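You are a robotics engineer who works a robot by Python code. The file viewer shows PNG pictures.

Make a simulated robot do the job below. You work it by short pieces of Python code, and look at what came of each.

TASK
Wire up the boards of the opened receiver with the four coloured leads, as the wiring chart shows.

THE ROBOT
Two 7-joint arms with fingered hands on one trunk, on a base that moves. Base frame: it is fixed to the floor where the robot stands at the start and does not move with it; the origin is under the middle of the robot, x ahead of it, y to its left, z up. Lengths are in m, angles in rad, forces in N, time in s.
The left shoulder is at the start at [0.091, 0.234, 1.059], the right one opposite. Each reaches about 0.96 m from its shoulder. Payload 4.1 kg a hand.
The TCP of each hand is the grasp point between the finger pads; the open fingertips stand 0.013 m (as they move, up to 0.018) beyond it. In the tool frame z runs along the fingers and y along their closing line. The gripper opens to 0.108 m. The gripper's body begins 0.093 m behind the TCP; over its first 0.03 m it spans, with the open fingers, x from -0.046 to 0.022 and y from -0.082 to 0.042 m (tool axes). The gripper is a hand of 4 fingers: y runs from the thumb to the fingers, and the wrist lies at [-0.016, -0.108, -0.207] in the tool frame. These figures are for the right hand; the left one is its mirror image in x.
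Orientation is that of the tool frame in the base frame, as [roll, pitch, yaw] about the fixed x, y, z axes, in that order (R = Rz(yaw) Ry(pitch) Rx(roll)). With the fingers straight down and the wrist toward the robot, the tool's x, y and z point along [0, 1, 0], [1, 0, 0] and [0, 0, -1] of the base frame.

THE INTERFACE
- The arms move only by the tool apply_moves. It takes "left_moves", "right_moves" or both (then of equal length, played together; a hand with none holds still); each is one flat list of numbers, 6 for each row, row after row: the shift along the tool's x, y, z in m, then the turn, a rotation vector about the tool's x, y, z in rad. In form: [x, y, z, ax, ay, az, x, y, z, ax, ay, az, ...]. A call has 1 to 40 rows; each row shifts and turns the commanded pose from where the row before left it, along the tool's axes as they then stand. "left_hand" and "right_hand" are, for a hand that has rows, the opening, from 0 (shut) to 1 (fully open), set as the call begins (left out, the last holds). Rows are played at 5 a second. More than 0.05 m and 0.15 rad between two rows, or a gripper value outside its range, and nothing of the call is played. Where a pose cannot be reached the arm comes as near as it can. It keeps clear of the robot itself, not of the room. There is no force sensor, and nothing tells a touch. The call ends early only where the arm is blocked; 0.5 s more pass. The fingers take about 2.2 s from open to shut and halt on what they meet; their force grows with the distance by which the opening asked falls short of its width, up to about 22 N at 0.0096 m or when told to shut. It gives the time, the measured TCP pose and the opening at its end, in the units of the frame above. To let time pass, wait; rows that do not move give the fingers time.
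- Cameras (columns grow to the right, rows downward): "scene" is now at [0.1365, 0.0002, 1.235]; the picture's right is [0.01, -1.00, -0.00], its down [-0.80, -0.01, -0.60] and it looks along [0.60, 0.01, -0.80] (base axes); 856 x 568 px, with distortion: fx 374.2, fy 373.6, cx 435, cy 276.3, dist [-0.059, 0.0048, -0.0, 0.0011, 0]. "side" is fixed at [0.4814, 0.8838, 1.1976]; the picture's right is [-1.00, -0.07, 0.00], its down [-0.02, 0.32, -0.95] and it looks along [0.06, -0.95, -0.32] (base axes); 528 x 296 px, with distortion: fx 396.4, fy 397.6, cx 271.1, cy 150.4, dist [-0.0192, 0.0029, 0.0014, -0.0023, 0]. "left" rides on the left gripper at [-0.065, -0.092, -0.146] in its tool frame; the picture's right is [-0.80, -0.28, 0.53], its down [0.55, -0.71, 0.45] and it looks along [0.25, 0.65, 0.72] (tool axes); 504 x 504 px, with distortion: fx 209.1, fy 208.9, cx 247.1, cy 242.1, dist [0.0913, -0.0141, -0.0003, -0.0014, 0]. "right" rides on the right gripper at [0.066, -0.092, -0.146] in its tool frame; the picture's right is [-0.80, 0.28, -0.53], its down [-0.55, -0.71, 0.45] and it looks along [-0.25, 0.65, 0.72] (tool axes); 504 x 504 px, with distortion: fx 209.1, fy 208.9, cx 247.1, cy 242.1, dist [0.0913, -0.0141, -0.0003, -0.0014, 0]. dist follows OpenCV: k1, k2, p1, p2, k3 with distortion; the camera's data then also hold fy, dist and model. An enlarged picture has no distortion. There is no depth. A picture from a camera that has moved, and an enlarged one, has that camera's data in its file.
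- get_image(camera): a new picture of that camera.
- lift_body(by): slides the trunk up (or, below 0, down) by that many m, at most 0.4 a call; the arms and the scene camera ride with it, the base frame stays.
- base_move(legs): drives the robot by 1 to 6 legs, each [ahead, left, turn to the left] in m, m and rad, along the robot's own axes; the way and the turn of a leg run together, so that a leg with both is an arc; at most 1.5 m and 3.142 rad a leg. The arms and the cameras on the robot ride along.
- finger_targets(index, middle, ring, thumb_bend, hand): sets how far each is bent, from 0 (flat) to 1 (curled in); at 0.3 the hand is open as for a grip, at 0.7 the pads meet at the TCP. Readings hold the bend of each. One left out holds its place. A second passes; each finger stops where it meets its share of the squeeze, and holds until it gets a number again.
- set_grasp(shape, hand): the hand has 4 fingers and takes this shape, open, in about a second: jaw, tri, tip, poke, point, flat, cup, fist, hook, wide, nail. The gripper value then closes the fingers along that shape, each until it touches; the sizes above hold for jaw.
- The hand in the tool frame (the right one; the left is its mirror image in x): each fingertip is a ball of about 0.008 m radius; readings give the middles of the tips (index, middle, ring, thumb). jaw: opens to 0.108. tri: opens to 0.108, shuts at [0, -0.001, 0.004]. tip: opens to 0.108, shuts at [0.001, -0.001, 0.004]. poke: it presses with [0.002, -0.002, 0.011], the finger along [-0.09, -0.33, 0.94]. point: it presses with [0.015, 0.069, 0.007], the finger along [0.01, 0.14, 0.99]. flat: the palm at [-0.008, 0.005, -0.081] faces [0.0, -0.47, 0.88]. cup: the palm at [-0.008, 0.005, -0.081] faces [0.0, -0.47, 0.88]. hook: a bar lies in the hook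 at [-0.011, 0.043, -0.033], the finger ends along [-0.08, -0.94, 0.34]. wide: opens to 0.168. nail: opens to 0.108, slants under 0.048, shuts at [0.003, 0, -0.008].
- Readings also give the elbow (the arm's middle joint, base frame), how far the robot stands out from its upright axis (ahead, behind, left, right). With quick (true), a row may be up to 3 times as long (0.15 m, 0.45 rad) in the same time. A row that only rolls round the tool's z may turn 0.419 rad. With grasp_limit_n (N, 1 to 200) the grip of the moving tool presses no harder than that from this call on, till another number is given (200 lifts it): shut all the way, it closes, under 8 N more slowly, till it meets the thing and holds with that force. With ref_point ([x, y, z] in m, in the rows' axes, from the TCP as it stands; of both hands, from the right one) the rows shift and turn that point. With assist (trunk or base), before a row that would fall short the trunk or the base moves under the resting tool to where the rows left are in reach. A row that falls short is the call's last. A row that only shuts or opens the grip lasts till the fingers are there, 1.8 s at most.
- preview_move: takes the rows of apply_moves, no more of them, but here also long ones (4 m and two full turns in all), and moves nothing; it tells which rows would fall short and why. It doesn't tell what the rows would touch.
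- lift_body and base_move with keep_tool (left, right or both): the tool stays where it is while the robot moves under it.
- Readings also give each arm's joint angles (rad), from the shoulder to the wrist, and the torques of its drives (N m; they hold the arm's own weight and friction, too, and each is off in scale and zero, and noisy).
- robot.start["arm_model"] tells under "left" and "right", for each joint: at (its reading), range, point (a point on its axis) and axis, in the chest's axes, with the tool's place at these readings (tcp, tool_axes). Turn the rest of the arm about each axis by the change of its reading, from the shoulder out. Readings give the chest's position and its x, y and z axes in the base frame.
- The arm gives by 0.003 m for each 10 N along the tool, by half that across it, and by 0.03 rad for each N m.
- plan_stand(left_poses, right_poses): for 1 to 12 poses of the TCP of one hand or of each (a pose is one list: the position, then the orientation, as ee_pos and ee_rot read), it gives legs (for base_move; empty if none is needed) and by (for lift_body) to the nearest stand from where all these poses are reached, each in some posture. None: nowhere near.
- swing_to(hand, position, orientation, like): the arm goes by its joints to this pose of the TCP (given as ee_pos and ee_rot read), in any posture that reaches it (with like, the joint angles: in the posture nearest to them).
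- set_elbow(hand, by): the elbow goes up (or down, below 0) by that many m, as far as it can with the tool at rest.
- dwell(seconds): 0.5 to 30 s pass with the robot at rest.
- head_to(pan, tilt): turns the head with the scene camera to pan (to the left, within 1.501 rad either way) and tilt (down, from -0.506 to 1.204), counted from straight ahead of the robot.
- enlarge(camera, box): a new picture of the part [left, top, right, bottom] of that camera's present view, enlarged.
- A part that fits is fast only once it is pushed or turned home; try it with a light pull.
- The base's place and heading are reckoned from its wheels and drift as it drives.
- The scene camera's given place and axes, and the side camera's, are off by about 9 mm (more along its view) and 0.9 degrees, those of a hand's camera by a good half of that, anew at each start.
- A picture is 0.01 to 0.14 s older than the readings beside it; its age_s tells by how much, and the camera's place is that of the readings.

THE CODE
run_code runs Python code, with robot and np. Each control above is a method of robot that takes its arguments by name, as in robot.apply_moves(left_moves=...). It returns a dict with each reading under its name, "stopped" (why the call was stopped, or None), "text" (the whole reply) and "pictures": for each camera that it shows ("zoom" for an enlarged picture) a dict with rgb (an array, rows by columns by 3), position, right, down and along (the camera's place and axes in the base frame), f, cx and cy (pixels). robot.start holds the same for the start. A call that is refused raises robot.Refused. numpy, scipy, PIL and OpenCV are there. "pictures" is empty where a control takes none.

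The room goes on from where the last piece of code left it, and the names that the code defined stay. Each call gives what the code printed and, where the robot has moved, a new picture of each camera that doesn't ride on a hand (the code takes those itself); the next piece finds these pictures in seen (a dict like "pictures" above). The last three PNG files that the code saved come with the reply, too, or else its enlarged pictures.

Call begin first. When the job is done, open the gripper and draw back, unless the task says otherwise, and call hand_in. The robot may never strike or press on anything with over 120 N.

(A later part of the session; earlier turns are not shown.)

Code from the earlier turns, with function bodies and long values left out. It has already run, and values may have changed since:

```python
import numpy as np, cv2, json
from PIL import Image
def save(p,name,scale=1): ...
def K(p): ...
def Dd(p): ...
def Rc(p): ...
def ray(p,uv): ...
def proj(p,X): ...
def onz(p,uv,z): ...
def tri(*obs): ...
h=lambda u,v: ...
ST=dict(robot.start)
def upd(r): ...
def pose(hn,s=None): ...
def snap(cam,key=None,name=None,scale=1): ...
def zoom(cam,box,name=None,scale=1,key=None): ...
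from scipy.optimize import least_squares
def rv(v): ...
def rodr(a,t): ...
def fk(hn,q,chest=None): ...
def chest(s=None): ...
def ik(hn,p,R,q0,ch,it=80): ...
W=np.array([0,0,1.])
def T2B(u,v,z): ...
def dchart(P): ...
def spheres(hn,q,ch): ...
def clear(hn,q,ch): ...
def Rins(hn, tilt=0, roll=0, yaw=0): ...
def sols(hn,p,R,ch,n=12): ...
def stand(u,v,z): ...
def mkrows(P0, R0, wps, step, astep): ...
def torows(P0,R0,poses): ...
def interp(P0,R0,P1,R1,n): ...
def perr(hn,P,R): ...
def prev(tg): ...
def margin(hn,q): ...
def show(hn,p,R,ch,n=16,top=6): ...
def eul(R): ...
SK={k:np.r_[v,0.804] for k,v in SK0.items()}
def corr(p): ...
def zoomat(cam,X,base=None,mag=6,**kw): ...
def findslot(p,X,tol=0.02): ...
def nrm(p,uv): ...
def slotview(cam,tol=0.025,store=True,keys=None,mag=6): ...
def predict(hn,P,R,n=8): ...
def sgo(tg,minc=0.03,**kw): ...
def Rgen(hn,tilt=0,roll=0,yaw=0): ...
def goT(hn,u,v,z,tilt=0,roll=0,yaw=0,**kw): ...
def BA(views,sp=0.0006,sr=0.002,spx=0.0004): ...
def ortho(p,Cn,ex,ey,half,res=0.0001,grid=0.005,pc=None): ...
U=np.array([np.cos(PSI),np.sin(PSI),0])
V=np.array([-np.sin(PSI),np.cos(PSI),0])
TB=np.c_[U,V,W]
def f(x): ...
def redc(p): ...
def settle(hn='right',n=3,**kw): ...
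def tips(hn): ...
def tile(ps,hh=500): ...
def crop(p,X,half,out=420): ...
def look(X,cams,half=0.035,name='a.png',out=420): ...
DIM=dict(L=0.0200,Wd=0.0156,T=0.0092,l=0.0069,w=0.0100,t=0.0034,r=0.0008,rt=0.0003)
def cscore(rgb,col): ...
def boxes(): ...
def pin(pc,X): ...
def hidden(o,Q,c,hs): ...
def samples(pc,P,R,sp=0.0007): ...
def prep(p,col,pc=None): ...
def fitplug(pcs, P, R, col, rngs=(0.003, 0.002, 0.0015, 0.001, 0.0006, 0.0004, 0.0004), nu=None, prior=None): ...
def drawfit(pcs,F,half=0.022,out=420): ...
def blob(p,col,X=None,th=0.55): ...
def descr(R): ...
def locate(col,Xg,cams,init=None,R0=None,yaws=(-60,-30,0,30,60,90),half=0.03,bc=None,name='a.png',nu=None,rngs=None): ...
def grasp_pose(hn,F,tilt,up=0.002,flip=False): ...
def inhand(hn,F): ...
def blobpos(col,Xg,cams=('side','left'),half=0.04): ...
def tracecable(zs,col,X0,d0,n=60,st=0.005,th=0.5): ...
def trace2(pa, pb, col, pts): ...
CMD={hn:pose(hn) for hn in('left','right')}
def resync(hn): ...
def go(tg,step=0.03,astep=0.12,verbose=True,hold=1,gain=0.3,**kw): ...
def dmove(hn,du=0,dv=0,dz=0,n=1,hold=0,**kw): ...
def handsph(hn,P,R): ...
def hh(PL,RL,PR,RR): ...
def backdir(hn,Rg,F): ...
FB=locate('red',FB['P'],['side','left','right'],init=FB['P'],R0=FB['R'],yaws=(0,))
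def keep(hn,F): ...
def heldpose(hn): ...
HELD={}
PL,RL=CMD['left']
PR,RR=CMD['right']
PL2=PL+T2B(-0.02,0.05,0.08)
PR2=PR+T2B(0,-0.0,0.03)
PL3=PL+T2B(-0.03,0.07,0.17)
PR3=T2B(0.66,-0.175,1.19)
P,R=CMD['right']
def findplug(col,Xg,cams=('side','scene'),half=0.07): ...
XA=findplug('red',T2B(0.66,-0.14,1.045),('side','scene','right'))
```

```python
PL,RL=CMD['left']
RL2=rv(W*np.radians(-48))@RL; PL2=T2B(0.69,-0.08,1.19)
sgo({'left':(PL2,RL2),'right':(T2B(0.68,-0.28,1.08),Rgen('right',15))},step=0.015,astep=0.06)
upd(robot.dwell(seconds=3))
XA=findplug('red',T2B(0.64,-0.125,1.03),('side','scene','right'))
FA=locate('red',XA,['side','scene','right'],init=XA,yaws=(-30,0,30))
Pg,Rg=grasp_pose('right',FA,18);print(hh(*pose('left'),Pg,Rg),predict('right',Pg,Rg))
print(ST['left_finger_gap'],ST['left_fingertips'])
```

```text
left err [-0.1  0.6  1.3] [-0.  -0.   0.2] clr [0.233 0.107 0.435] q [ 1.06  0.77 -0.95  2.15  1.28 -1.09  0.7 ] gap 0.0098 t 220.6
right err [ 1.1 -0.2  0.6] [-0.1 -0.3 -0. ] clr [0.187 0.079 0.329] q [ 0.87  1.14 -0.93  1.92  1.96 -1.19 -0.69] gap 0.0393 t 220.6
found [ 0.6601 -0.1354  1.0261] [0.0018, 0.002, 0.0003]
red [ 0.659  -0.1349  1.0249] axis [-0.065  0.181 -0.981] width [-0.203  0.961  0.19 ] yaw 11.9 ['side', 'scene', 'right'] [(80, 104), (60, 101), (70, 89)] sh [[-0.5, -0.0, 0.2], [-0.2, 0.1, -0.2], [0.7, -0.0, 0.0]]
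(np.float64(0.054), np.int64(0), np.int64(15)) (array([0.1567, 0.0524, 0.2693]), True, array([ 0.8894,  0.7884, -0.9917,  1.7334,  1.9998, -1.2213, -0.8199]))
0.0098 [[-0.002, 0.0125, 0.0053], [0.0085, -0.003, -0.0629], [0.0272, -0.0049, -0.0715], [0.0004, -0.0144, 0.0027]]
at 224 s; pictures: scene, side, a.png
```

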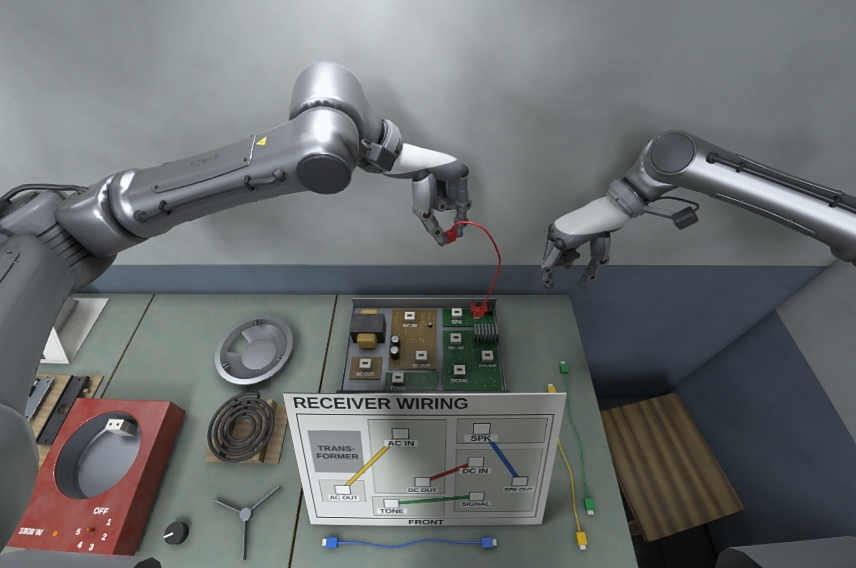

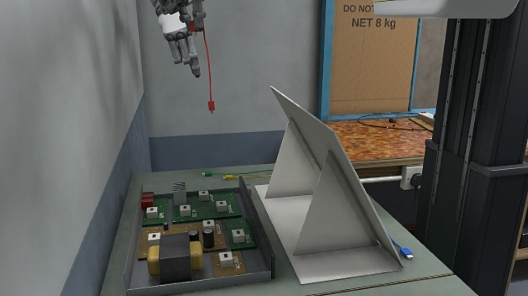

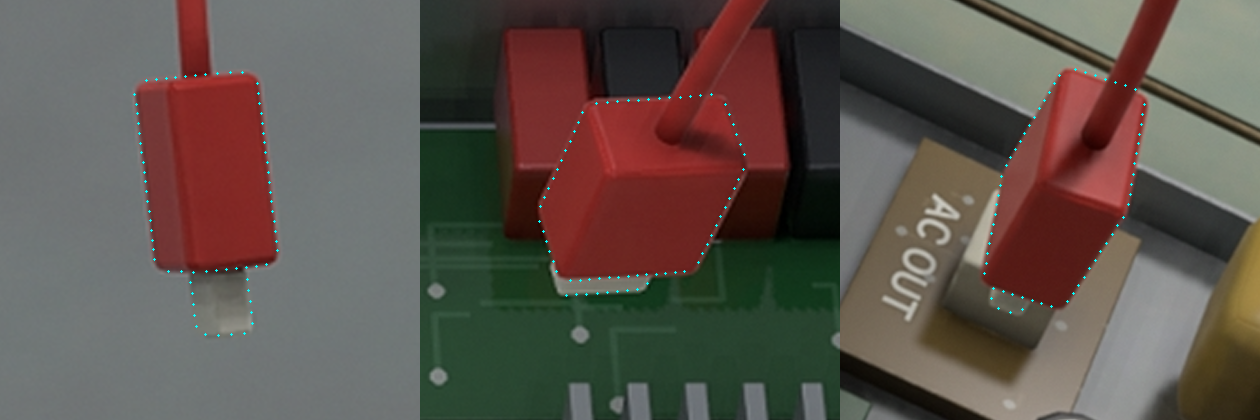

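```python
dmove('left',-0.02,0,0,n=5)
FA['P']=FA['P']-0.02*U
Pg,Rg=grasp_pose('right',FA,17); back=backdir('right',Rg,FA); side=-Rg[:,1]
sgo({'right':(Pg+back*0.03+side*0.08+W*0.005,Rg)},minc=0.02,right_hand=0.33)
sgo({'right':(Pg+back*0.03,Rg)},step=0.016,minc=0.02,hold=3)
XA=findplug('red',FA['P'],('side','right'),half=0.03)
FA=locate('red',XA,['side','scene','right'],init=XA,R0=FA['R'],yaws=(0,),name=None)
Pg,Rg=grasp_pose('right',FA,17,up=0.0025)
go({'right':(Pg,Rg)},step=0.006,hold=2)
FA=locate('red',FA['P'],['side','scene','right'],init=FA['P'],R0=FA['R'],yaws=(0,))
inhand('right',FA); look(FA['P']+W*0.04,['side','scene','right'],half=0.08,name='b.png');
```

```text
right err [ 1.4  1.  -1.1] [ 0.1 -0.   0.1] clr [0.178 0.032 0.261] q [ 0.87  0.87 -0.96  1.64  2.07 -1.3  -0.99] gap 0.0369 t 228.1
right err [-0.6  0.3  0.6] [ 0.1 -0.   0.1] clr [0.163 0.049 0.272] q [ 0.91  0.78 -1.    1.73  2.   -1.2  -0.82] gap 0.0369 t 229.8
found [ 0.6358 -0.1314  1.0241] [0.0002, 0.0002]
red [ 0.6359 -0.132   1.0241] axis [-0.055  0.198 -0.979] width [-0.163  0.965  0.204] yaw 9.6 ['side', 'scene', 'right'] [(91, 104), (47, 98), (47, 80)] sh [[0.3, 0.1, -0.3], [-0.1, -0.3, 0.2], [-0.2, 0.2, 0.0]]
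right err [-0.1 -0.  -0.5] [ 0.3 -0.3  0. ] clr [0.131 0.088 0.27 ] q [ 0.85  0.85 -1.    1.88  1.96 -1.11 -0.75] gap 0.0369 t 232.2
red [ 0.6354 -0.1322  1.0235] axis [-0.073  0.193 -0.979] width [-0.136  0.97   0.201] yaw 8.0 ['side', 'scene', 'right'] [(50, 102), (71, 100), (56, 81)] sh [[-0.3, -0.0, 0.1], [-0.2, 0.4, -0.2], [0.6, -0.3, 0.1]]
right plug in tool mm [-0.2 -1.1  6.9] axis [-0.27  -0.007  0.963] width [-0.03   1.    -0.001] | tips in plug frame [[-3.2, 27.1, 0.0], [-3.1, -24.7, 3.5]] gap 0.0369
at 232 s; pictures: scene, side, a.png, b.png
```

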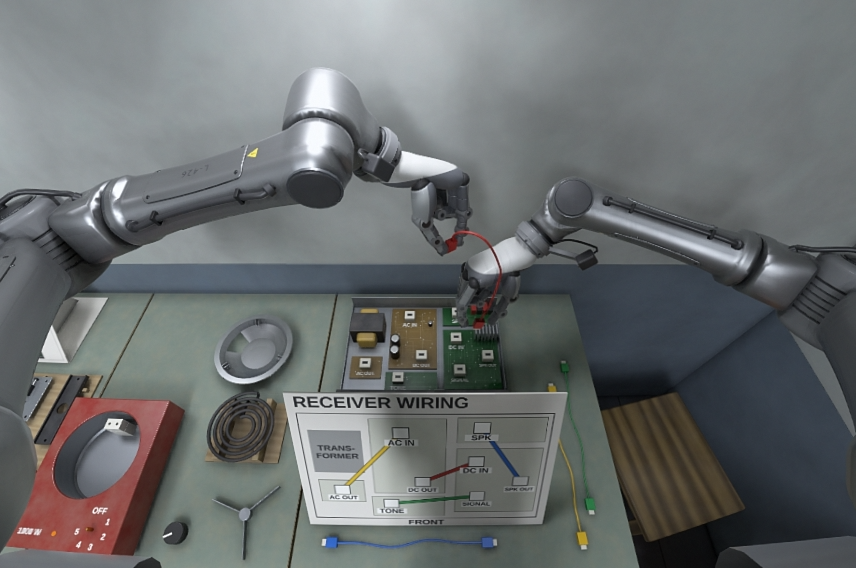

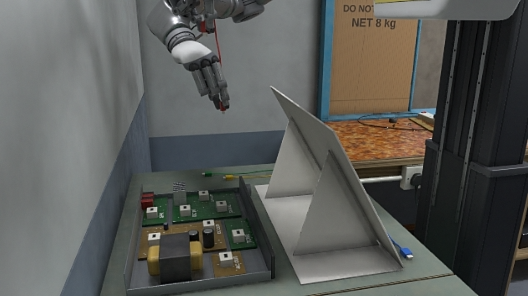

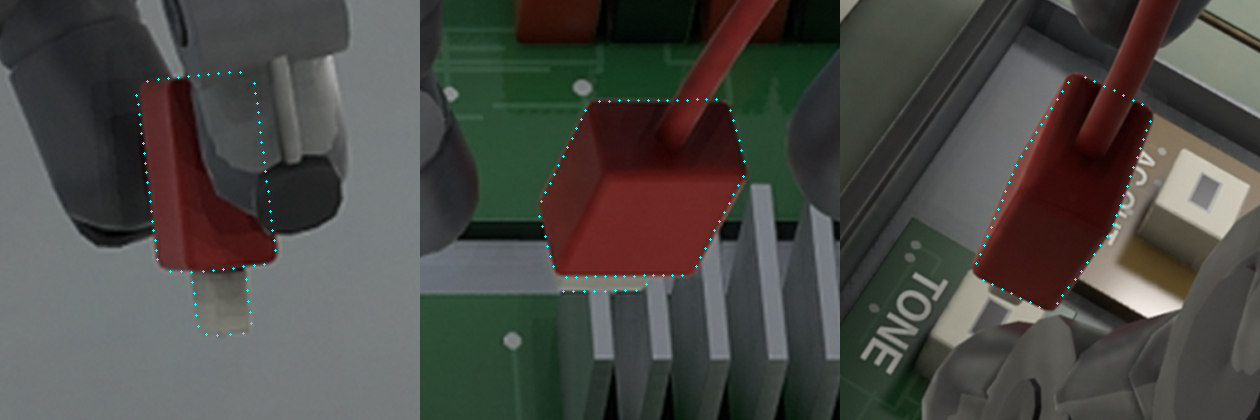

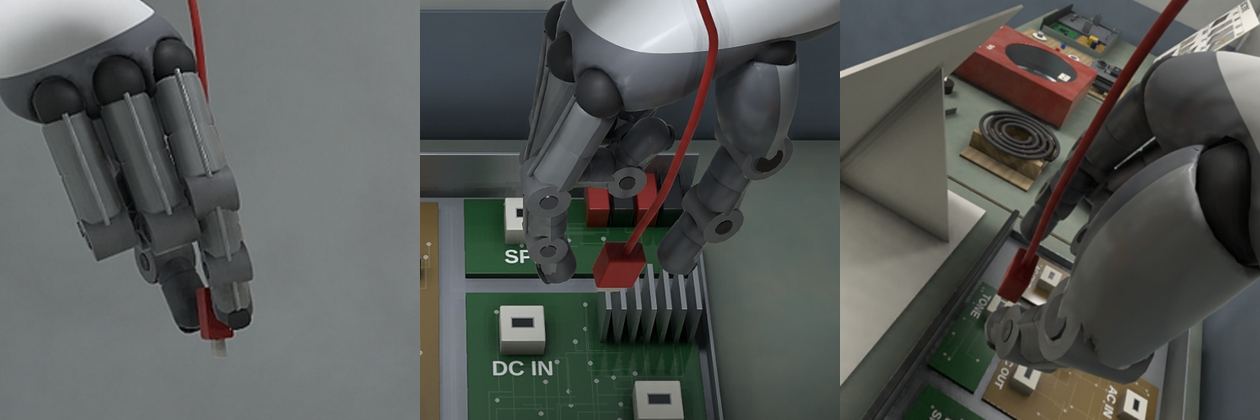

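```python
settle('right',1,right_hand=0,grasp_limit_n=7); settle('right',2)
print(ST['right_finger_gap'],ST['right_fingertips'],ST['t'])
FA=locate('red',FA['P'],['side','scene','right'],init=FA['P'],R0=FA['R'],yaws=(0,))
inhand('right',FA); keep('right',FA)
P,R=heldpose('left')
FB=locate('red',P,['side','scene','left'],init=P,R0=R,yaws=(0,),name='b.png'); inhand('left',FB);
```

```text
0.0147 [[0.0, 0.0134, 0.0041], [-0.0084, -0.0026, -0.0625], [-0.0265, -0.0049, -0.07], [0.0002, -0.0151, 0.0029]] 234.9
red [ 0.6347 -0.1322  1.0237] axis [-0.071  0.201 -0.977] width [-0.189  0.959  0.211] yaw 11.1 ['side', 'scene', 'right'] [(51, 104), (59, 99), (28, 81)] sh [[-0.3, 0.0, 0.1], [-0.2, 0.2, -0.2], [0.5, -0.2, 0.1]]
right plug in tool mm [ 0.4 -1.   7.1] axis [-0.272  0.001  0.962] width [0.024 1.    0.005] | tips in plug frame [[-2.8, 14.4, 1.6], [-4.0, -14.1, 1.0]] gap 0.0147
red [ 0.6687 -0.0777  1.1851] axis [ 0.03   0.046 -0.998] width [-0.53   0.848  0.023] yaw 32.0 ['side', 'scene', 'left'] [(52, 121), (56, 102), (46, 81)] sh [[0.2, -0.0, 0.2], [0.2, -0.7, -0.0], [-0.5, 0.7, -0.2]]
left plug in tool mm [ 1.1 -1.5  4.4] axis [ 0.392 -0.021  0.92 ] width [-0.085  0.995  0.059] | tips in plug frame [[-0.7, 14.2, 1.7], [-1.5, -12.9, 1.3]] gap 0.0098
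at 235 s; pictures: scene, side, a.png, b.png
```

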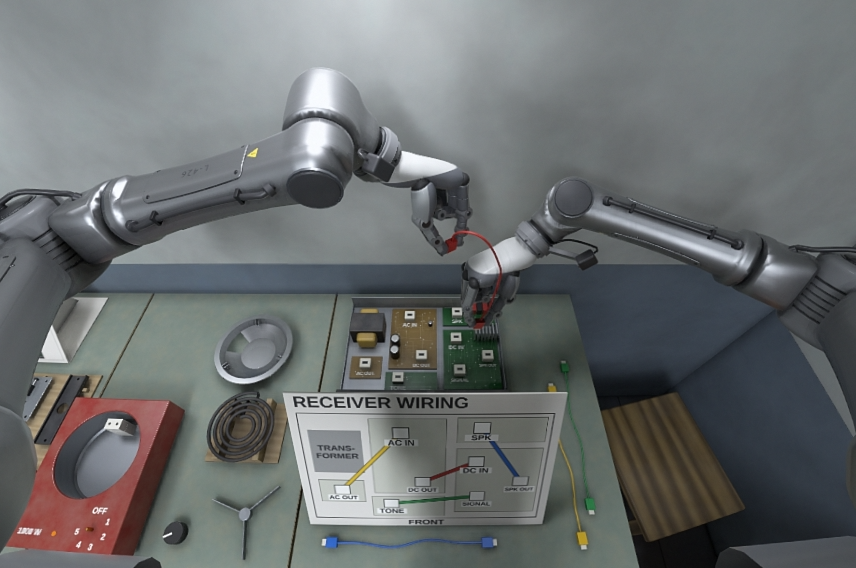

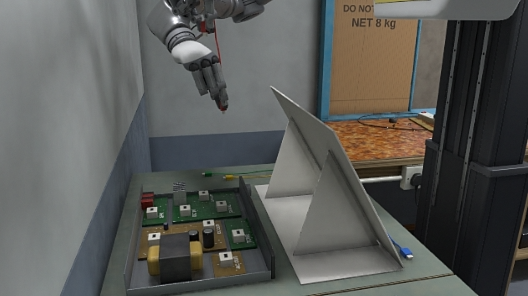

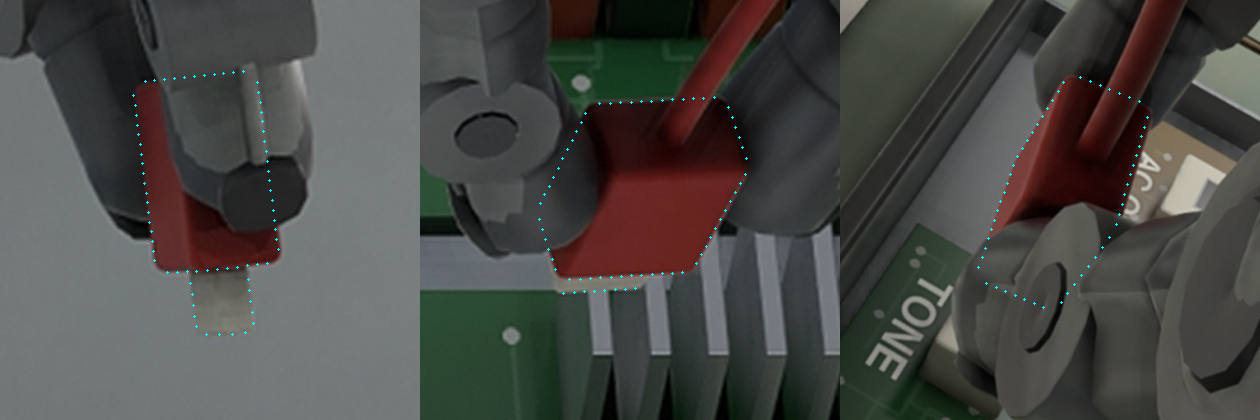

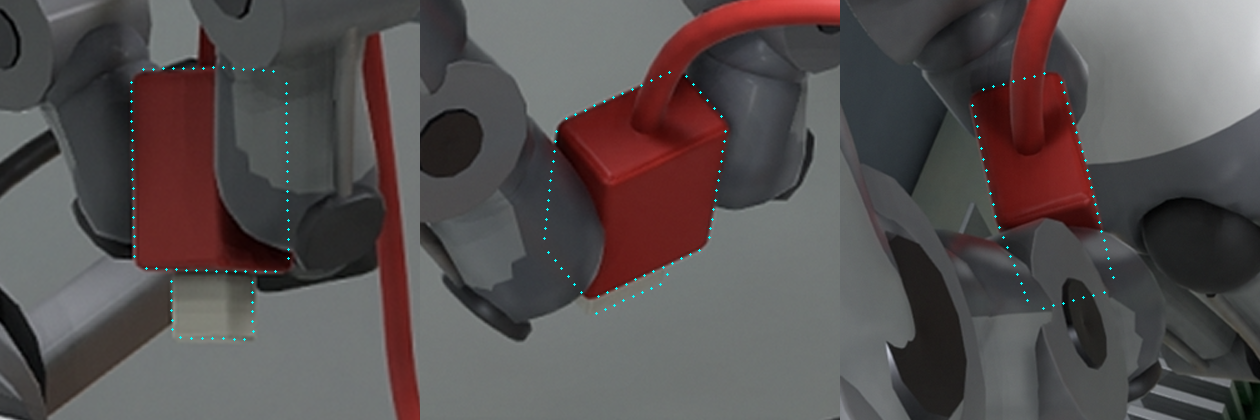

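```python
keep('left',FB)
ZS=0.8071; TIP=DIM['L']/2+DIM['l']-DIM['rt']*0
def plugR(hn,yaw=0):
    P,R=heldpose(hn); w=V*np.sign(R[:,1]@V); return rv(W*np.radians(yaw))@np.c_[-W,w,np.cross(-W,w)]
def handfor(hn,Pp,Rp=None):
    Rp=plugR(hn) if Rp is None else Rp
    R=Rp@HELD[hn][1].T; return Pp-R@HELD[hn][0],R
def both(tl,tr,**kw):
    a=interp(*CMD['left'],*tl,8);b=interp(*CMD['right'],*tr,8)
    m=min(hh(*x,*y)[0] for x,y in zip(a,b)); print('hand gap',m)
    if m<0.012: print('TOO NEAR'); return None
    return sgo({'left':tl,'right':tr},**kw)
def over(k,hgt): return np.r_[SK[k][:2],ZS+TIP+hgt]
print({k:(v@TB).round(4) for k,v in SK.items()})
r=both(handfor('left',T2B(0.675,-0.01,1.10)),handfor('right',T2B(0.66,-0.165,1.03)),step=0.015,astep=0.08)
if r: r=both(handfor('left',over('dcout',0.08)),handfor('right',T2B(0.68,-0.165,0.915)),step=0.02)
snap('right',None,'r.png',2); snap('left',None,'l.png',2);
```

```text
{'spkout': array([ 0.6817, -0.1784,  0.8076]), 'spk': array([ 0.7969, -0.1135,  0.8076]), 'dcin': array([ 0.7268, -0.1085,  0.8076]), 'signal': array([ 0.6467, -0.1133,  0.8077]), 'acin': array([0.787 , 0.0017, 0.8076]), 'dcout': array([ 0.6818, -0.0282,  0.8076]), 'tone': array([0.6288, 0.022 , 0.8076]), 'acout': array([0.6619, 0.097 , 0.8076])}
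hand gap 0.048
left err [ 1.9  1.4 -0.5] [-0.1 -0.2 -0.1] clr [0.189 0.067 0.347] q [ 0.98  0.78 -0.93  1.89  1.81 -1.19 -0.24] gap 0.0098 t 237.3
right err [0.2 1.5 0.9] [-0.   0.   0.3] clr [0.149 0.097 0.284] q [ 0.92  0.94 -1.09  1.98  1.74 -1.04 -0.43] gap 0.0129 t 237.3
hand gap 0.052
left err [ 1.4 -0.2 -0.8] [-0.1 -0.2 -0.1] clr [0.098 0.06  0.15 ] q [ 0.81  0.56 -1.07  1.52  1.66 -1.07 -0.55] gap 0.0098 t 240.3
right err [-0.3 -0.8  0.9] [-0.   0.   0.3] clr [0.123 0.076 0.169] q [ 0.83  0.79 -1.15  1.71  1.7  -0.99 -0.64] gap 0.0092 t 240.3
at 240 s; pictures: scene, side, r.png, l.png
```

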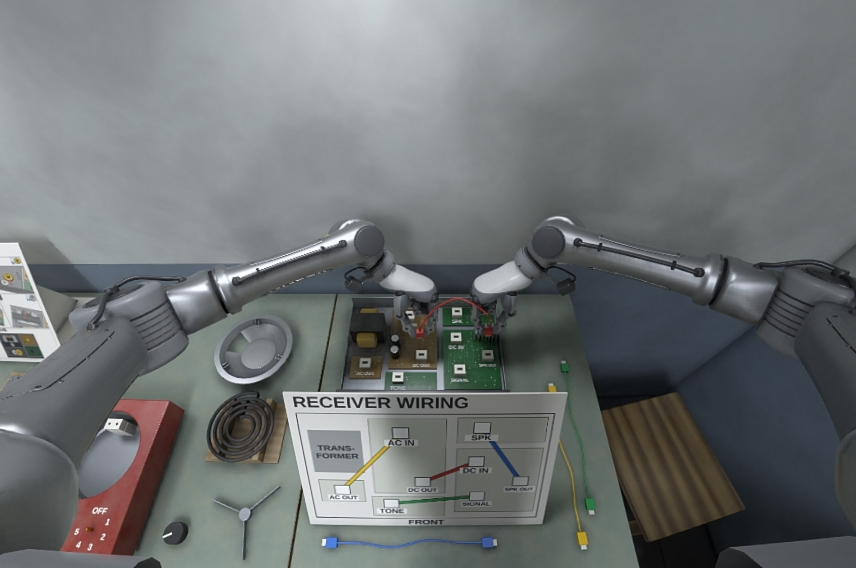

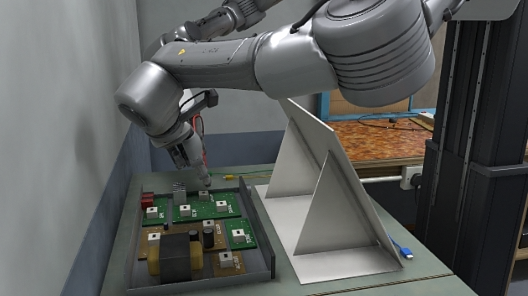

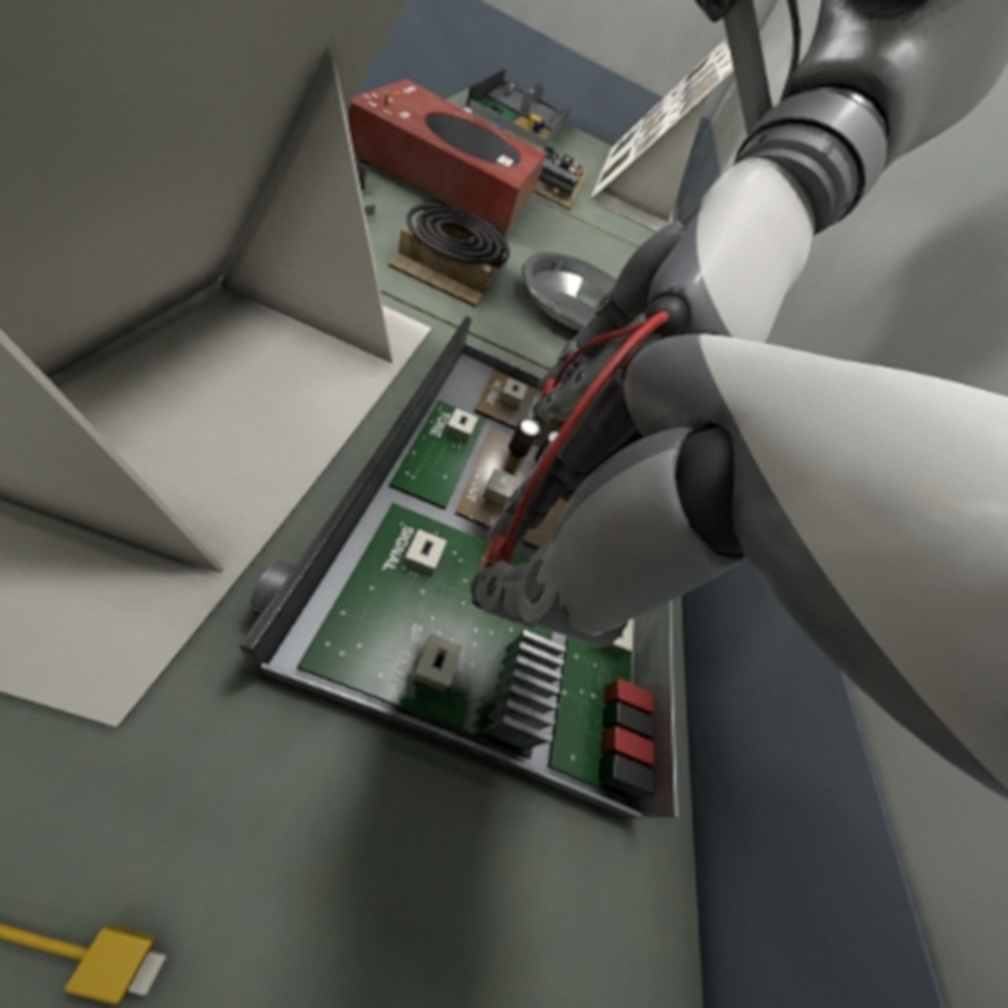

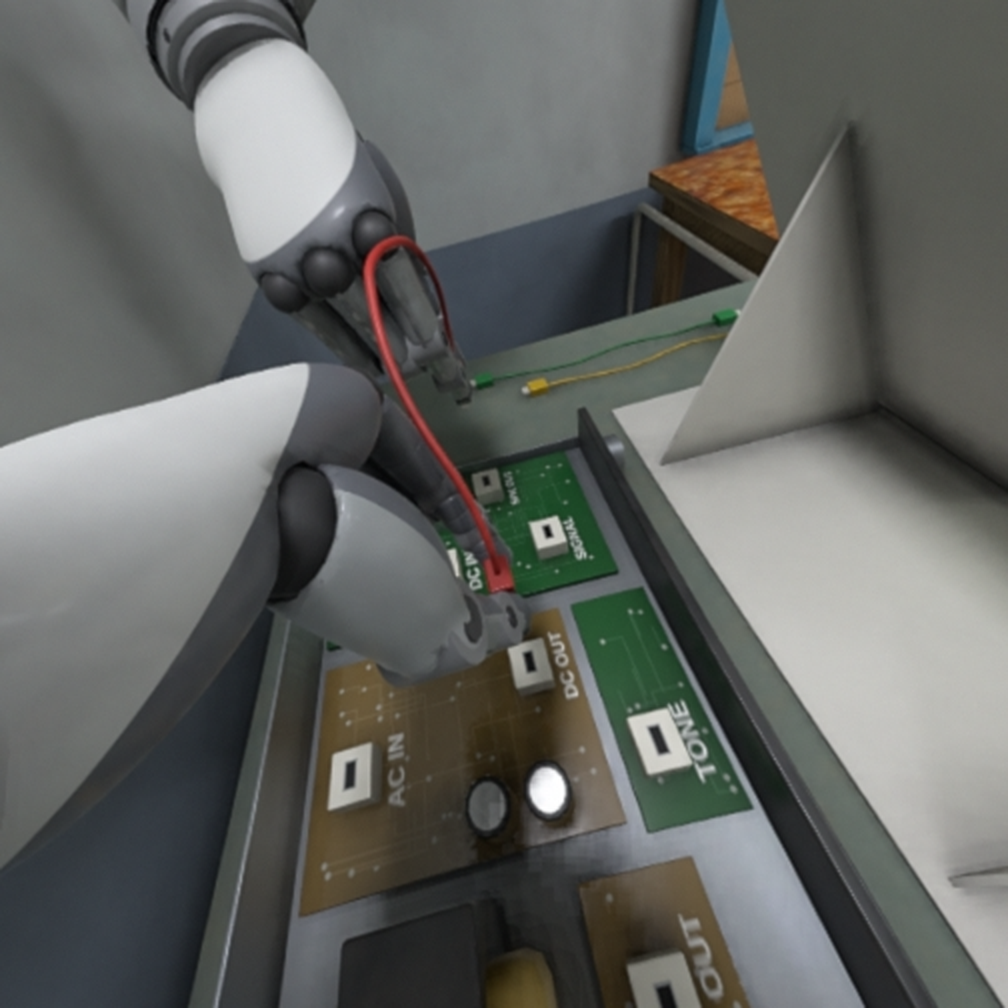

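```python
def register(cam,near,nk=4,zs0=()):
    base=snap(cam); ks=sorted(SK,key=lambda k:np.linalg.norm(SK[k]-near)); ob={}; zs=list(zs0)
    for k in ks:
        if len(ob)>=nk: break
        X=SK[k]; z=None
        for zz in zs:
            uv=proj(corr(zz),X)[0]; m=zz['f']/np.linalg.norm(X-zz['position'])*0.012
            if m<uv[0]<zz['rgb'].shape[1]-m and m<uv[1]<zz['rgb'].shape[0]-m: z=zz
        if z is None:
            z=zoomat(cam,X,base,5)
            if z is None: continue
            zs.append(z)
        c=findslot(z,X,0.003)
        if c is not None: ob[k]=nrm(z,c)
    pc=corr(base);P0=pc['position'];R0=Rc(pc)
    if not ob: return np.zeros(3),np.eye(3),[],None
    sp,sr=(0.0001,0.0002) if cam=='side' else (0.0007,0.002)
    def res(x):
        R=rv(x[3:])@R0;o=[]
        for k,n in ob.items():
            Y=(SK[k]-P0-x[:3])@R; o+=list((Y[:2]/Y[2]-n)*Y[2]/0.00008)
        return np.r_[o,x[:3]/sp,x[3:]/sr]
    s=least_squares(res,np.zeros(6),loss='cauchy',f_scale=2,x_scale=0.001)
    return s.x[:3],rv(s.x[3:]),list(ob),np.abs(s.fun[:2*len(ob)]).max()*0.08
def measure(hn,col,k,cams,name='a.png',init=None,rngs=(0.002,0.0015,0.001,0.0006,0.0004,0.0004),reg=True):
    P,R=init or heldpose(hn); zs=look(P+R[:,0]*0.008,cams,half=0.032,name=None); pcs=[];nu=[];info=[]
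    for c,z in zs.items():
        pc=corr(z); ok=[]
        if reg:
            dP,dR,ok,e=register(c,SK[k],zs0=[z]); pc['position']=pc['position']+dP
            for a in('right','down','along'): pc[a]=dR@pc[a]
            info.append(f'{c}:{len(ok)}/{0 if e is None else e:.2f}')
        pcs.append(prep(z,col,pc)); nu.append(0.00012 if(len(ok)>=2 or c=='side') else 0.0006)
    F=fitplug(pcs,P,R,col,rngs=rngs,nu=nu,prior=0.1); F['pcs']=pcs
    tip=F['P']+F['R'][:,0]*TIP; d=(tip-np.r_[SK[k][:2],ZS])@TB*1000; a=F['R'][:,0]@TB; w=F['R'][:,1]@TB; w=w*np.sign(w[1])
    F['d']=d; F['ang']=np.degrees([np.arcsin(a[0]),np.arcsin(a[1]),np.arctan2(-w[0],w[1])])
    print(f'{k}: tip-slot mm',d.round(2),'lean u,v / yaw deg',F['ang'].round(1),F['inl'],info,'t',ST['t'],'gap',ST[hn+'_finger_gap'])
    if name:
        im=drawfit(pcs,F,half=0.026); Image.fromarray(im).save(name)
    return F
r=both(handfor('left',over('dcout',0.008)),handfor('right',T2B(0.64,-0.16,0.89)),step=0.012,hold=2)
F=measure('left','red','dcout',['side','scene','right','left']); inhand('left',F);
```

```text
hand gap 0.053
left err [ 0.5 -0.7  0. ] [-0.  -0.2 -0. ] clr [0.059 0.061 0.079] q [ 0.77  0.46 -1.1   1.31  1.67 -1.03 -0.72] gap 0.0098 t 242.0
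right err [ 1.1 -0.3 -0.1] [-0.   0.   0.3] clr [0.081 0.116 0.143] q [ 0.76  0.8  -1.19  1.8   1.6  -0.92 -0.58] gap 0.0092 t 242.0
dcout: tip-slot mm [-0.57 -0.68  8.72] lean u,v / yaw deg [-0.8  0.4  0.6] [(3, 100), (60, 82), (0, 93), (41, 81)] ['side:4/0.11', 'scene:4/0.05', 'right:4/0.07', 'left:3/0.01'] t 242.0 gap 0.0098
left plug in tool mm [-0.  -1.5  4.1] axis [ 0.377 -0.029  0.926] width [-0.073  0.995  0.061] | tips in plug frame [[-0.0, 14.2, 1.0], [-0.7, -13.0, 0.3]] gap 0.0098
at 242 s; pictures: scene, side, a.png
```

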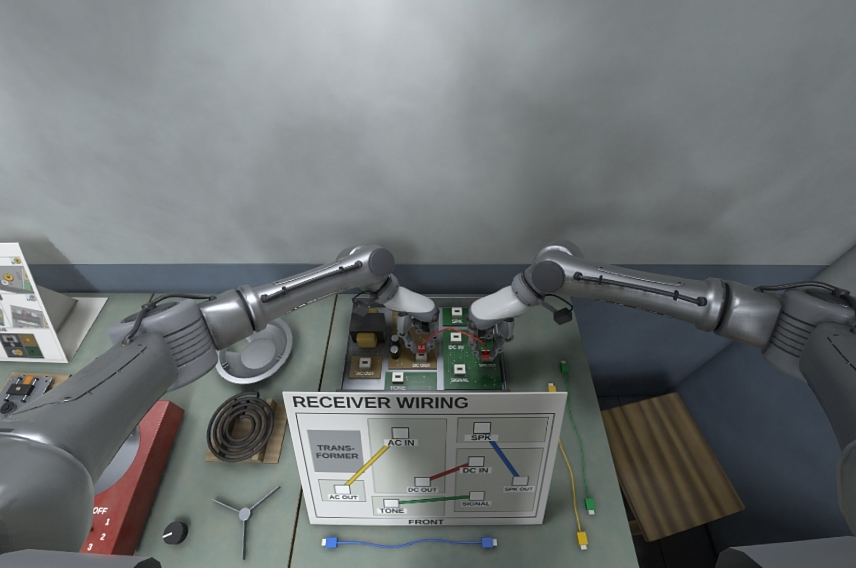

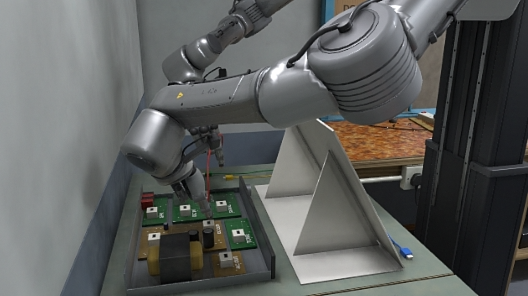

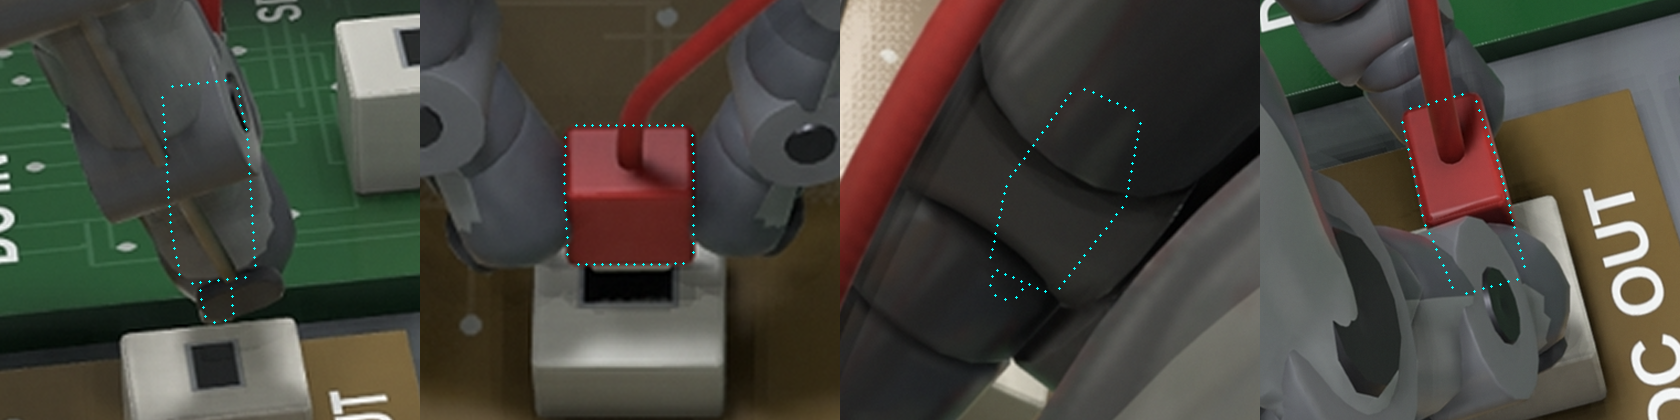

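```python
def correct(hn,F,k,hgt,rot=True,step=0.003,hold=2,g=1.0):
    # move so that tongue tip goes to slot centre + hgt, by a relative change of the commanded pose
    tip=F['P']+F['R'][:,0]*TIP; tgt=np.r_[SK[k][:2],ZS+hgt]
    w=V*np.sign(F['R'][:,1]@V); Rt=np.c_[-W,w,np.cross(-W,w)]; dR=Rt@F['R'].T if rot else np.eye(3)
    P,R=CMD[hn]; d=tgt-tip; d[:2]*=g
    go({hn:(tip+d+dR@(P-tip),dR@R)},step=step,astep=0.03,hold=hold,gain=0,verbose=False)
keep('left',F)
settle('left',2,left_hand=0,grasp_limit_n=14)
F=measure('left','red','dcout',['scene','left'],name=None); keep('left',F)
correct('left',F,'dcout',0.002)
F=measure('left','red','dcout',['scene','left','side']); keep('left',F); inhand('left',F);print(ST['left_joint torques'])
```

```text
dcout: tip-slot mm [-0.8  -0.6   8.68] lean u,v / yaw deg [-0.8  0.1  0.1] [(59, 82), (38, 81)] ['scene:4/0.09', 'left:3/0.01'] t 242.9 gap 0.0082
dcout: tip-slot mm [-1.9   1.31  2.84] lean u,v / yaw deg [-1.7  0.5 -1.7] [(58, 82), (35, 81), (3, 99)] ['scene:4/0.09', 'left:3/0.01', 'side:4/0.08'] t 244.0 gap 0.0084
left plug in tool mm [-1.  -2.   3.1] axis [ 0.356 -0.034  0.934] width [-0.107  0.991  0.077] | tips in plug frame [[1.0, 13.6, 1.2], [0.5, -12.4, 0.1]] gap 0.0084
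[17.65, 3.97, 6.68, 4.24, 0.06, 0.33, 0.05]
at 244 s; pictures: scene, side, a.png
```

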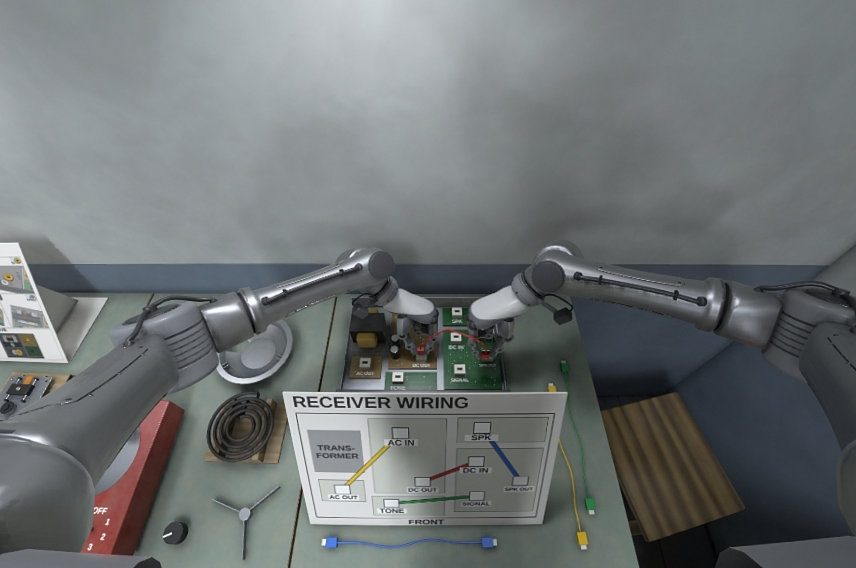

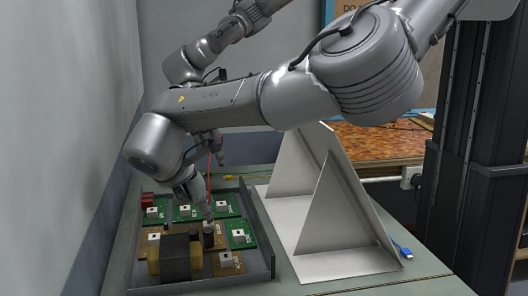

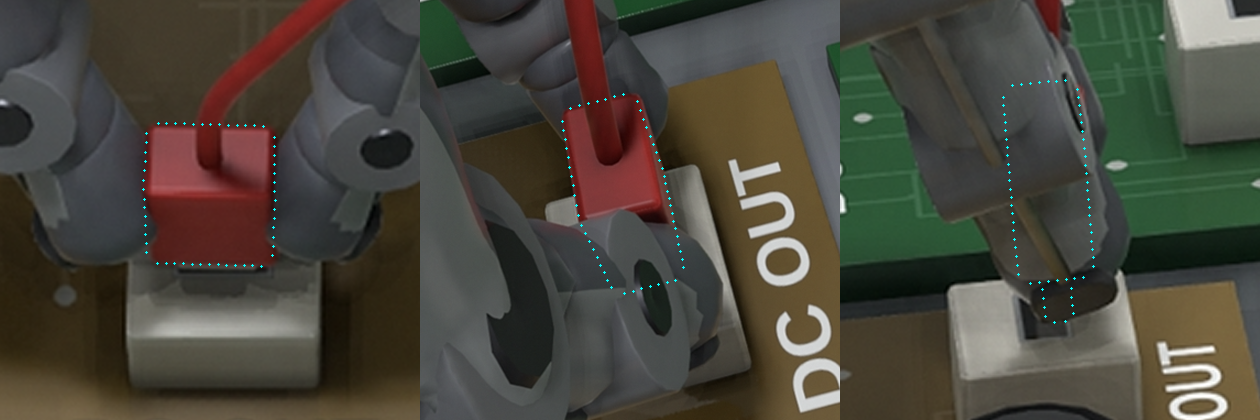

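```python
for i in range(4):
    correct('left',F,'dcout',0.0015,rot=False,hold=2)
    print(pose('left')[0]@TB*1000,CMD['left'][0]@TB*1000)
    F=measure('left','red','dcout',['scene','left']); keep('left',F)
    if abs(F['d'][0])<0.45 and abs(F['d'][1])<0.45: break
inhand('left',F);print(ST['left_joint torques'])
```

```text
[685.6292 -29.5797 829.4   ] [685.3018 -30.3713 828.4923]
dcout: tip-slot mm [-0.64 -0.58  1.41] lean u,v / yaw deg [-2.8 -0.8 -2.2] [(59, 82), (39, 81)] ['scene:4/0.08', 'left:3/0.01'] t 244.7 gap 0.0084
[685.6292 -29.5797 829.4   ] [685.9436 -29.7919 828.5838]
dcout: tip-slot mm [-0.69 -0.84  1.37] lean u,v / yaw deg [-2.9 -1.5 -2.3] [(57, 82), (38, 81)] ['scene:4/0.08', 'left:3/0.01'] t 245.4 gap 0.0084
[685.5273 -29.2338 829.4   ] [686.6362 -28.9511 828.7115]
dcout: tip-slot mm [-0.53 -0.06  1.32] lean u,v / yaw deg [-7.1 -1.1  2.2] [(61, 101), (41, 81)] ['scene:4/0.07', 'left:4/0.28'] t 246.1 gap 0.0081
[685.2111 -29.2402 829.2   ] [687.1677 -28.8905 828.8907]
dcout: tip-slot mm [-0.33  0.42  1.29] lean u,v / yaw deg [-8.8 -0.9  1.9] [(69, 102), (43, 81)] ['scene:4/0.07', 'left:4/0.02'] t 246.9 gap 0.0082
left plug in tool mm [ 0.7 -1.9  4.1] axis [ 0.236 -0.022  0.971] width [-0.058  0.998  0.036] | tips in plug frame [[-0.3, 13.5, 0.9], [-1.2, -12.5, 0.7]] gap 0.0082
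[18.76, 4.07, 7.83, 3.12, -0.25, 0.47, 0.11]
at 247 s; pictures: scene, side, a.png
```

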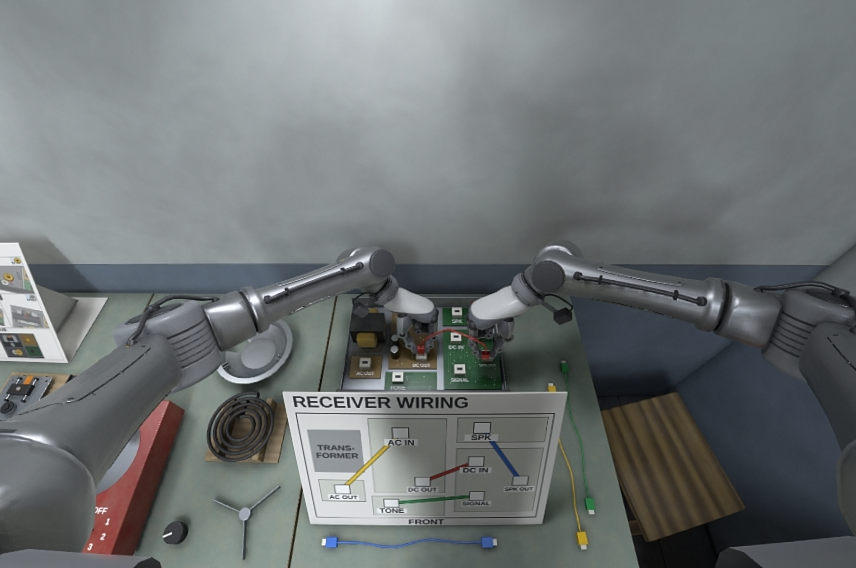

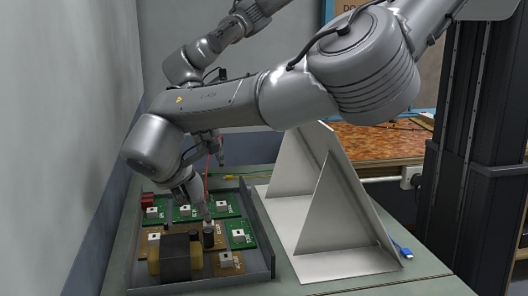

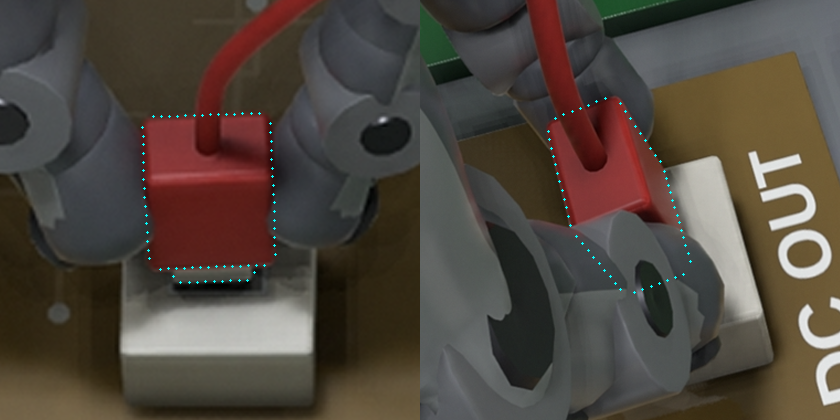

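```python
dmove('left',-0.0028,-0.0003,-0.001,n=2,hold=2)
print(pose('left')[0]@TB*1000,CMD['left'][0]@TB*1000,ST['left_joint torques'])
F=measure('left','red','dcout',['scene','left','side']); keep('left',F); inhand('left',F);
```

```text
[683.5541 -30.1912 828.    ] [684.3677 -29.1905 827.8907] [17.5, 2.75, 7.0, 3.99, -0.11, 0.47, 0.04]
dcout: tip-slot mm [-0.63  0.53  0.42] lean u,v / yaw deg [-4.3  1.   3.1] [(60, 97), (36, 82), (5, 100)] ['scene:4/0.08', 'left:4/0.03', 'side:4/0.10'] t 247.8 gap 0.0082
left plug in tool mm [ 0.6 -2.5  3.6] axis [ 0.313 -0.046  0.949] width [-0.026  0.998  0.057] | tips in plug frame [[-0.3, 14.0, 1.2], [-0.4, -12.0, 0.4]] gap 0.0082
at 248 s; pictures: scene, side, a.png
```

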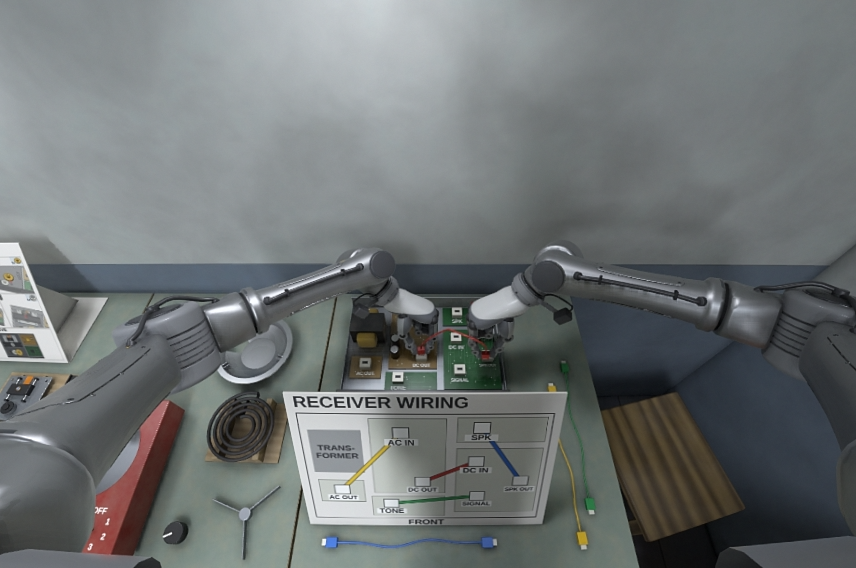

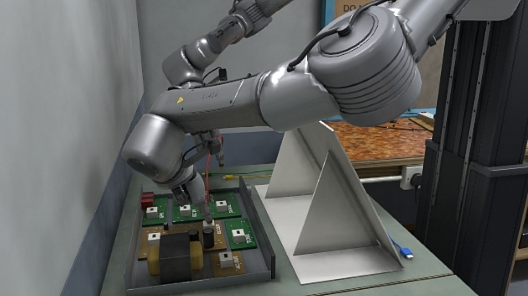

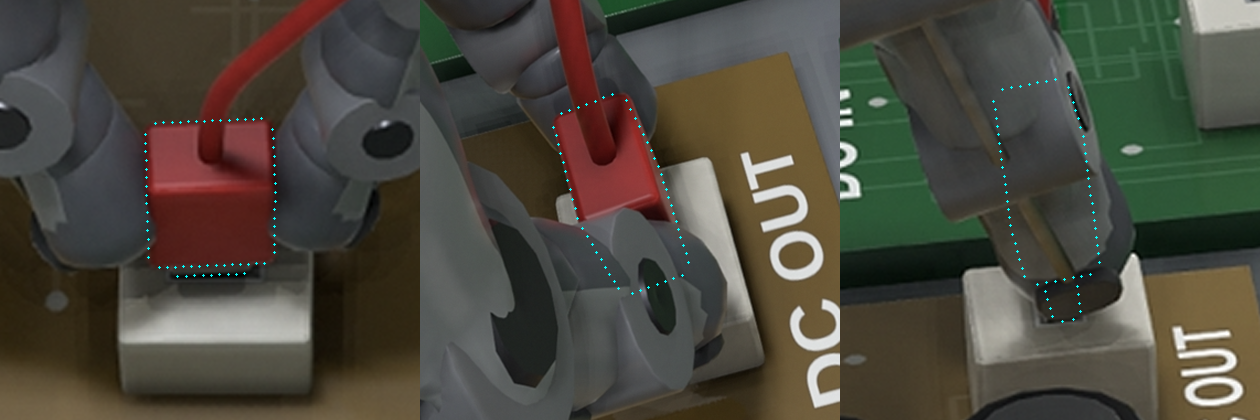

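```python
dmove('left',-0.0012,0,-0.003,n=2,hold=2)
print(pose('left')[0]@TB*1000,CMD['left'][0]@TB*1000,ST['left_joint torques'])
F=measure('left','red','dcout',['scene','left'],rngs=(0.003,0.002,0.001,0.0006,0.0004,0.0004)); keep('left',F); inhand('left',F);
```

```text
[682.9747 -29.6969 827.    ] [683.1677 -29.1905 824.8907] [14.87, 4.25, 6.33, 2.52, -0.21, 0.38, 0.05]
dcout: tip-slot mm [-0.83 -0.48 -0.55] lean u,v / yaw deg [-0.3 -0.7  1. ] [(63, 82), (35, 80)] ['scene:4/0.08', 'left:3/0.02'] t 249.0 gap 0.0082
left plug in tool mm [-0.3 -1.5  3.9] axis [ 0.375 -0.013  0.927] width [-0.072  0.996  0.043] | tips in plug frame [[0.1, 13.0, -0.2], [-0.7, -12.9, 0.0]] gap 0.0082
at 249 s; pictures: scene, side, a.png
```

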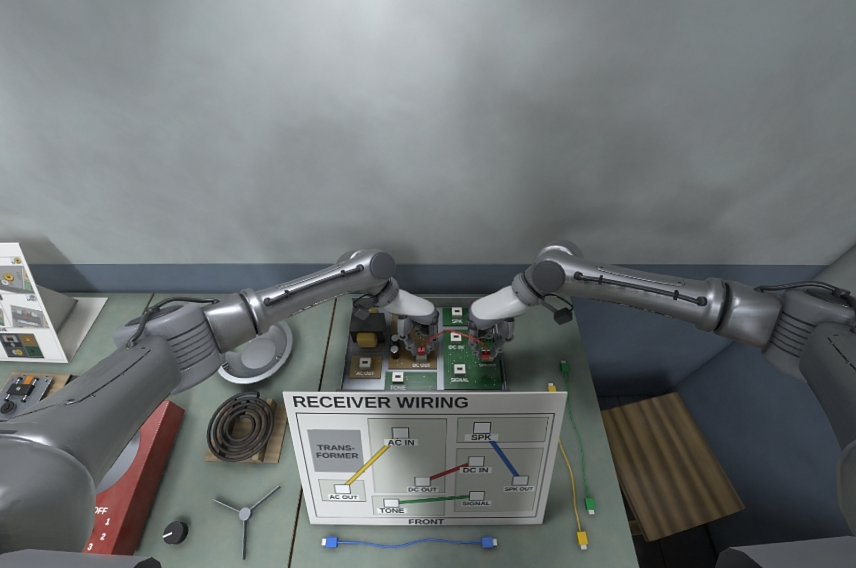

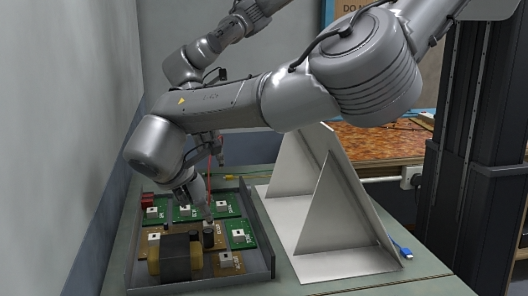

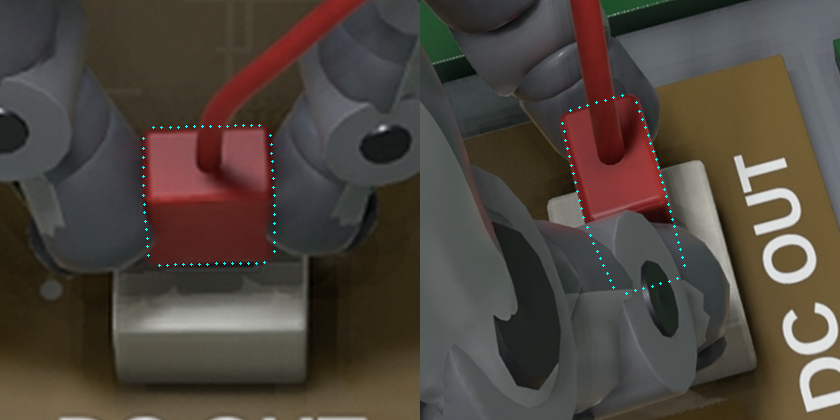

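```python
dmove('left',0.0005,0.0003,-0.002,n=2,hold=2)
print(pose('left')[0]@TB*1000,CMD['left'][0]@TB*1000,ST['left_joint torques'])
F=measure('left','red','dcout',['scene','left'],rngs=(0.003,0.002,0.001,0.0006,0.0004,0.0004)); keep('left',F); inhand('left',F);
```

```text
[683.66   -29.1769 825.4   ] [683.6677 -28.8905 822.8907] [14.03, 4.47, 4.59, 1.14, -0.44, 0.26, -0.1]
dcout: tip-slot mm [-0.55 -0.56 -1.79] lean u,v / yaw deg [-1.1 -0.8  1.8] [(64, 82), (38, 80)] ['scene:4/0.07', 'left:3/0.01'] t 250.3 gap 0.0082
left plug in tool mm [-0.6 -1.   3.7] axis [ 0.363 -0.011  0.932] width [-0.06   0.998  0.035] | tips in plug frame [[0.5, 12.5, -0.2], [-0.4, -13.5, -0.4]] gap 0.0082
at 250 s; pictures: scene, side, a.png
```

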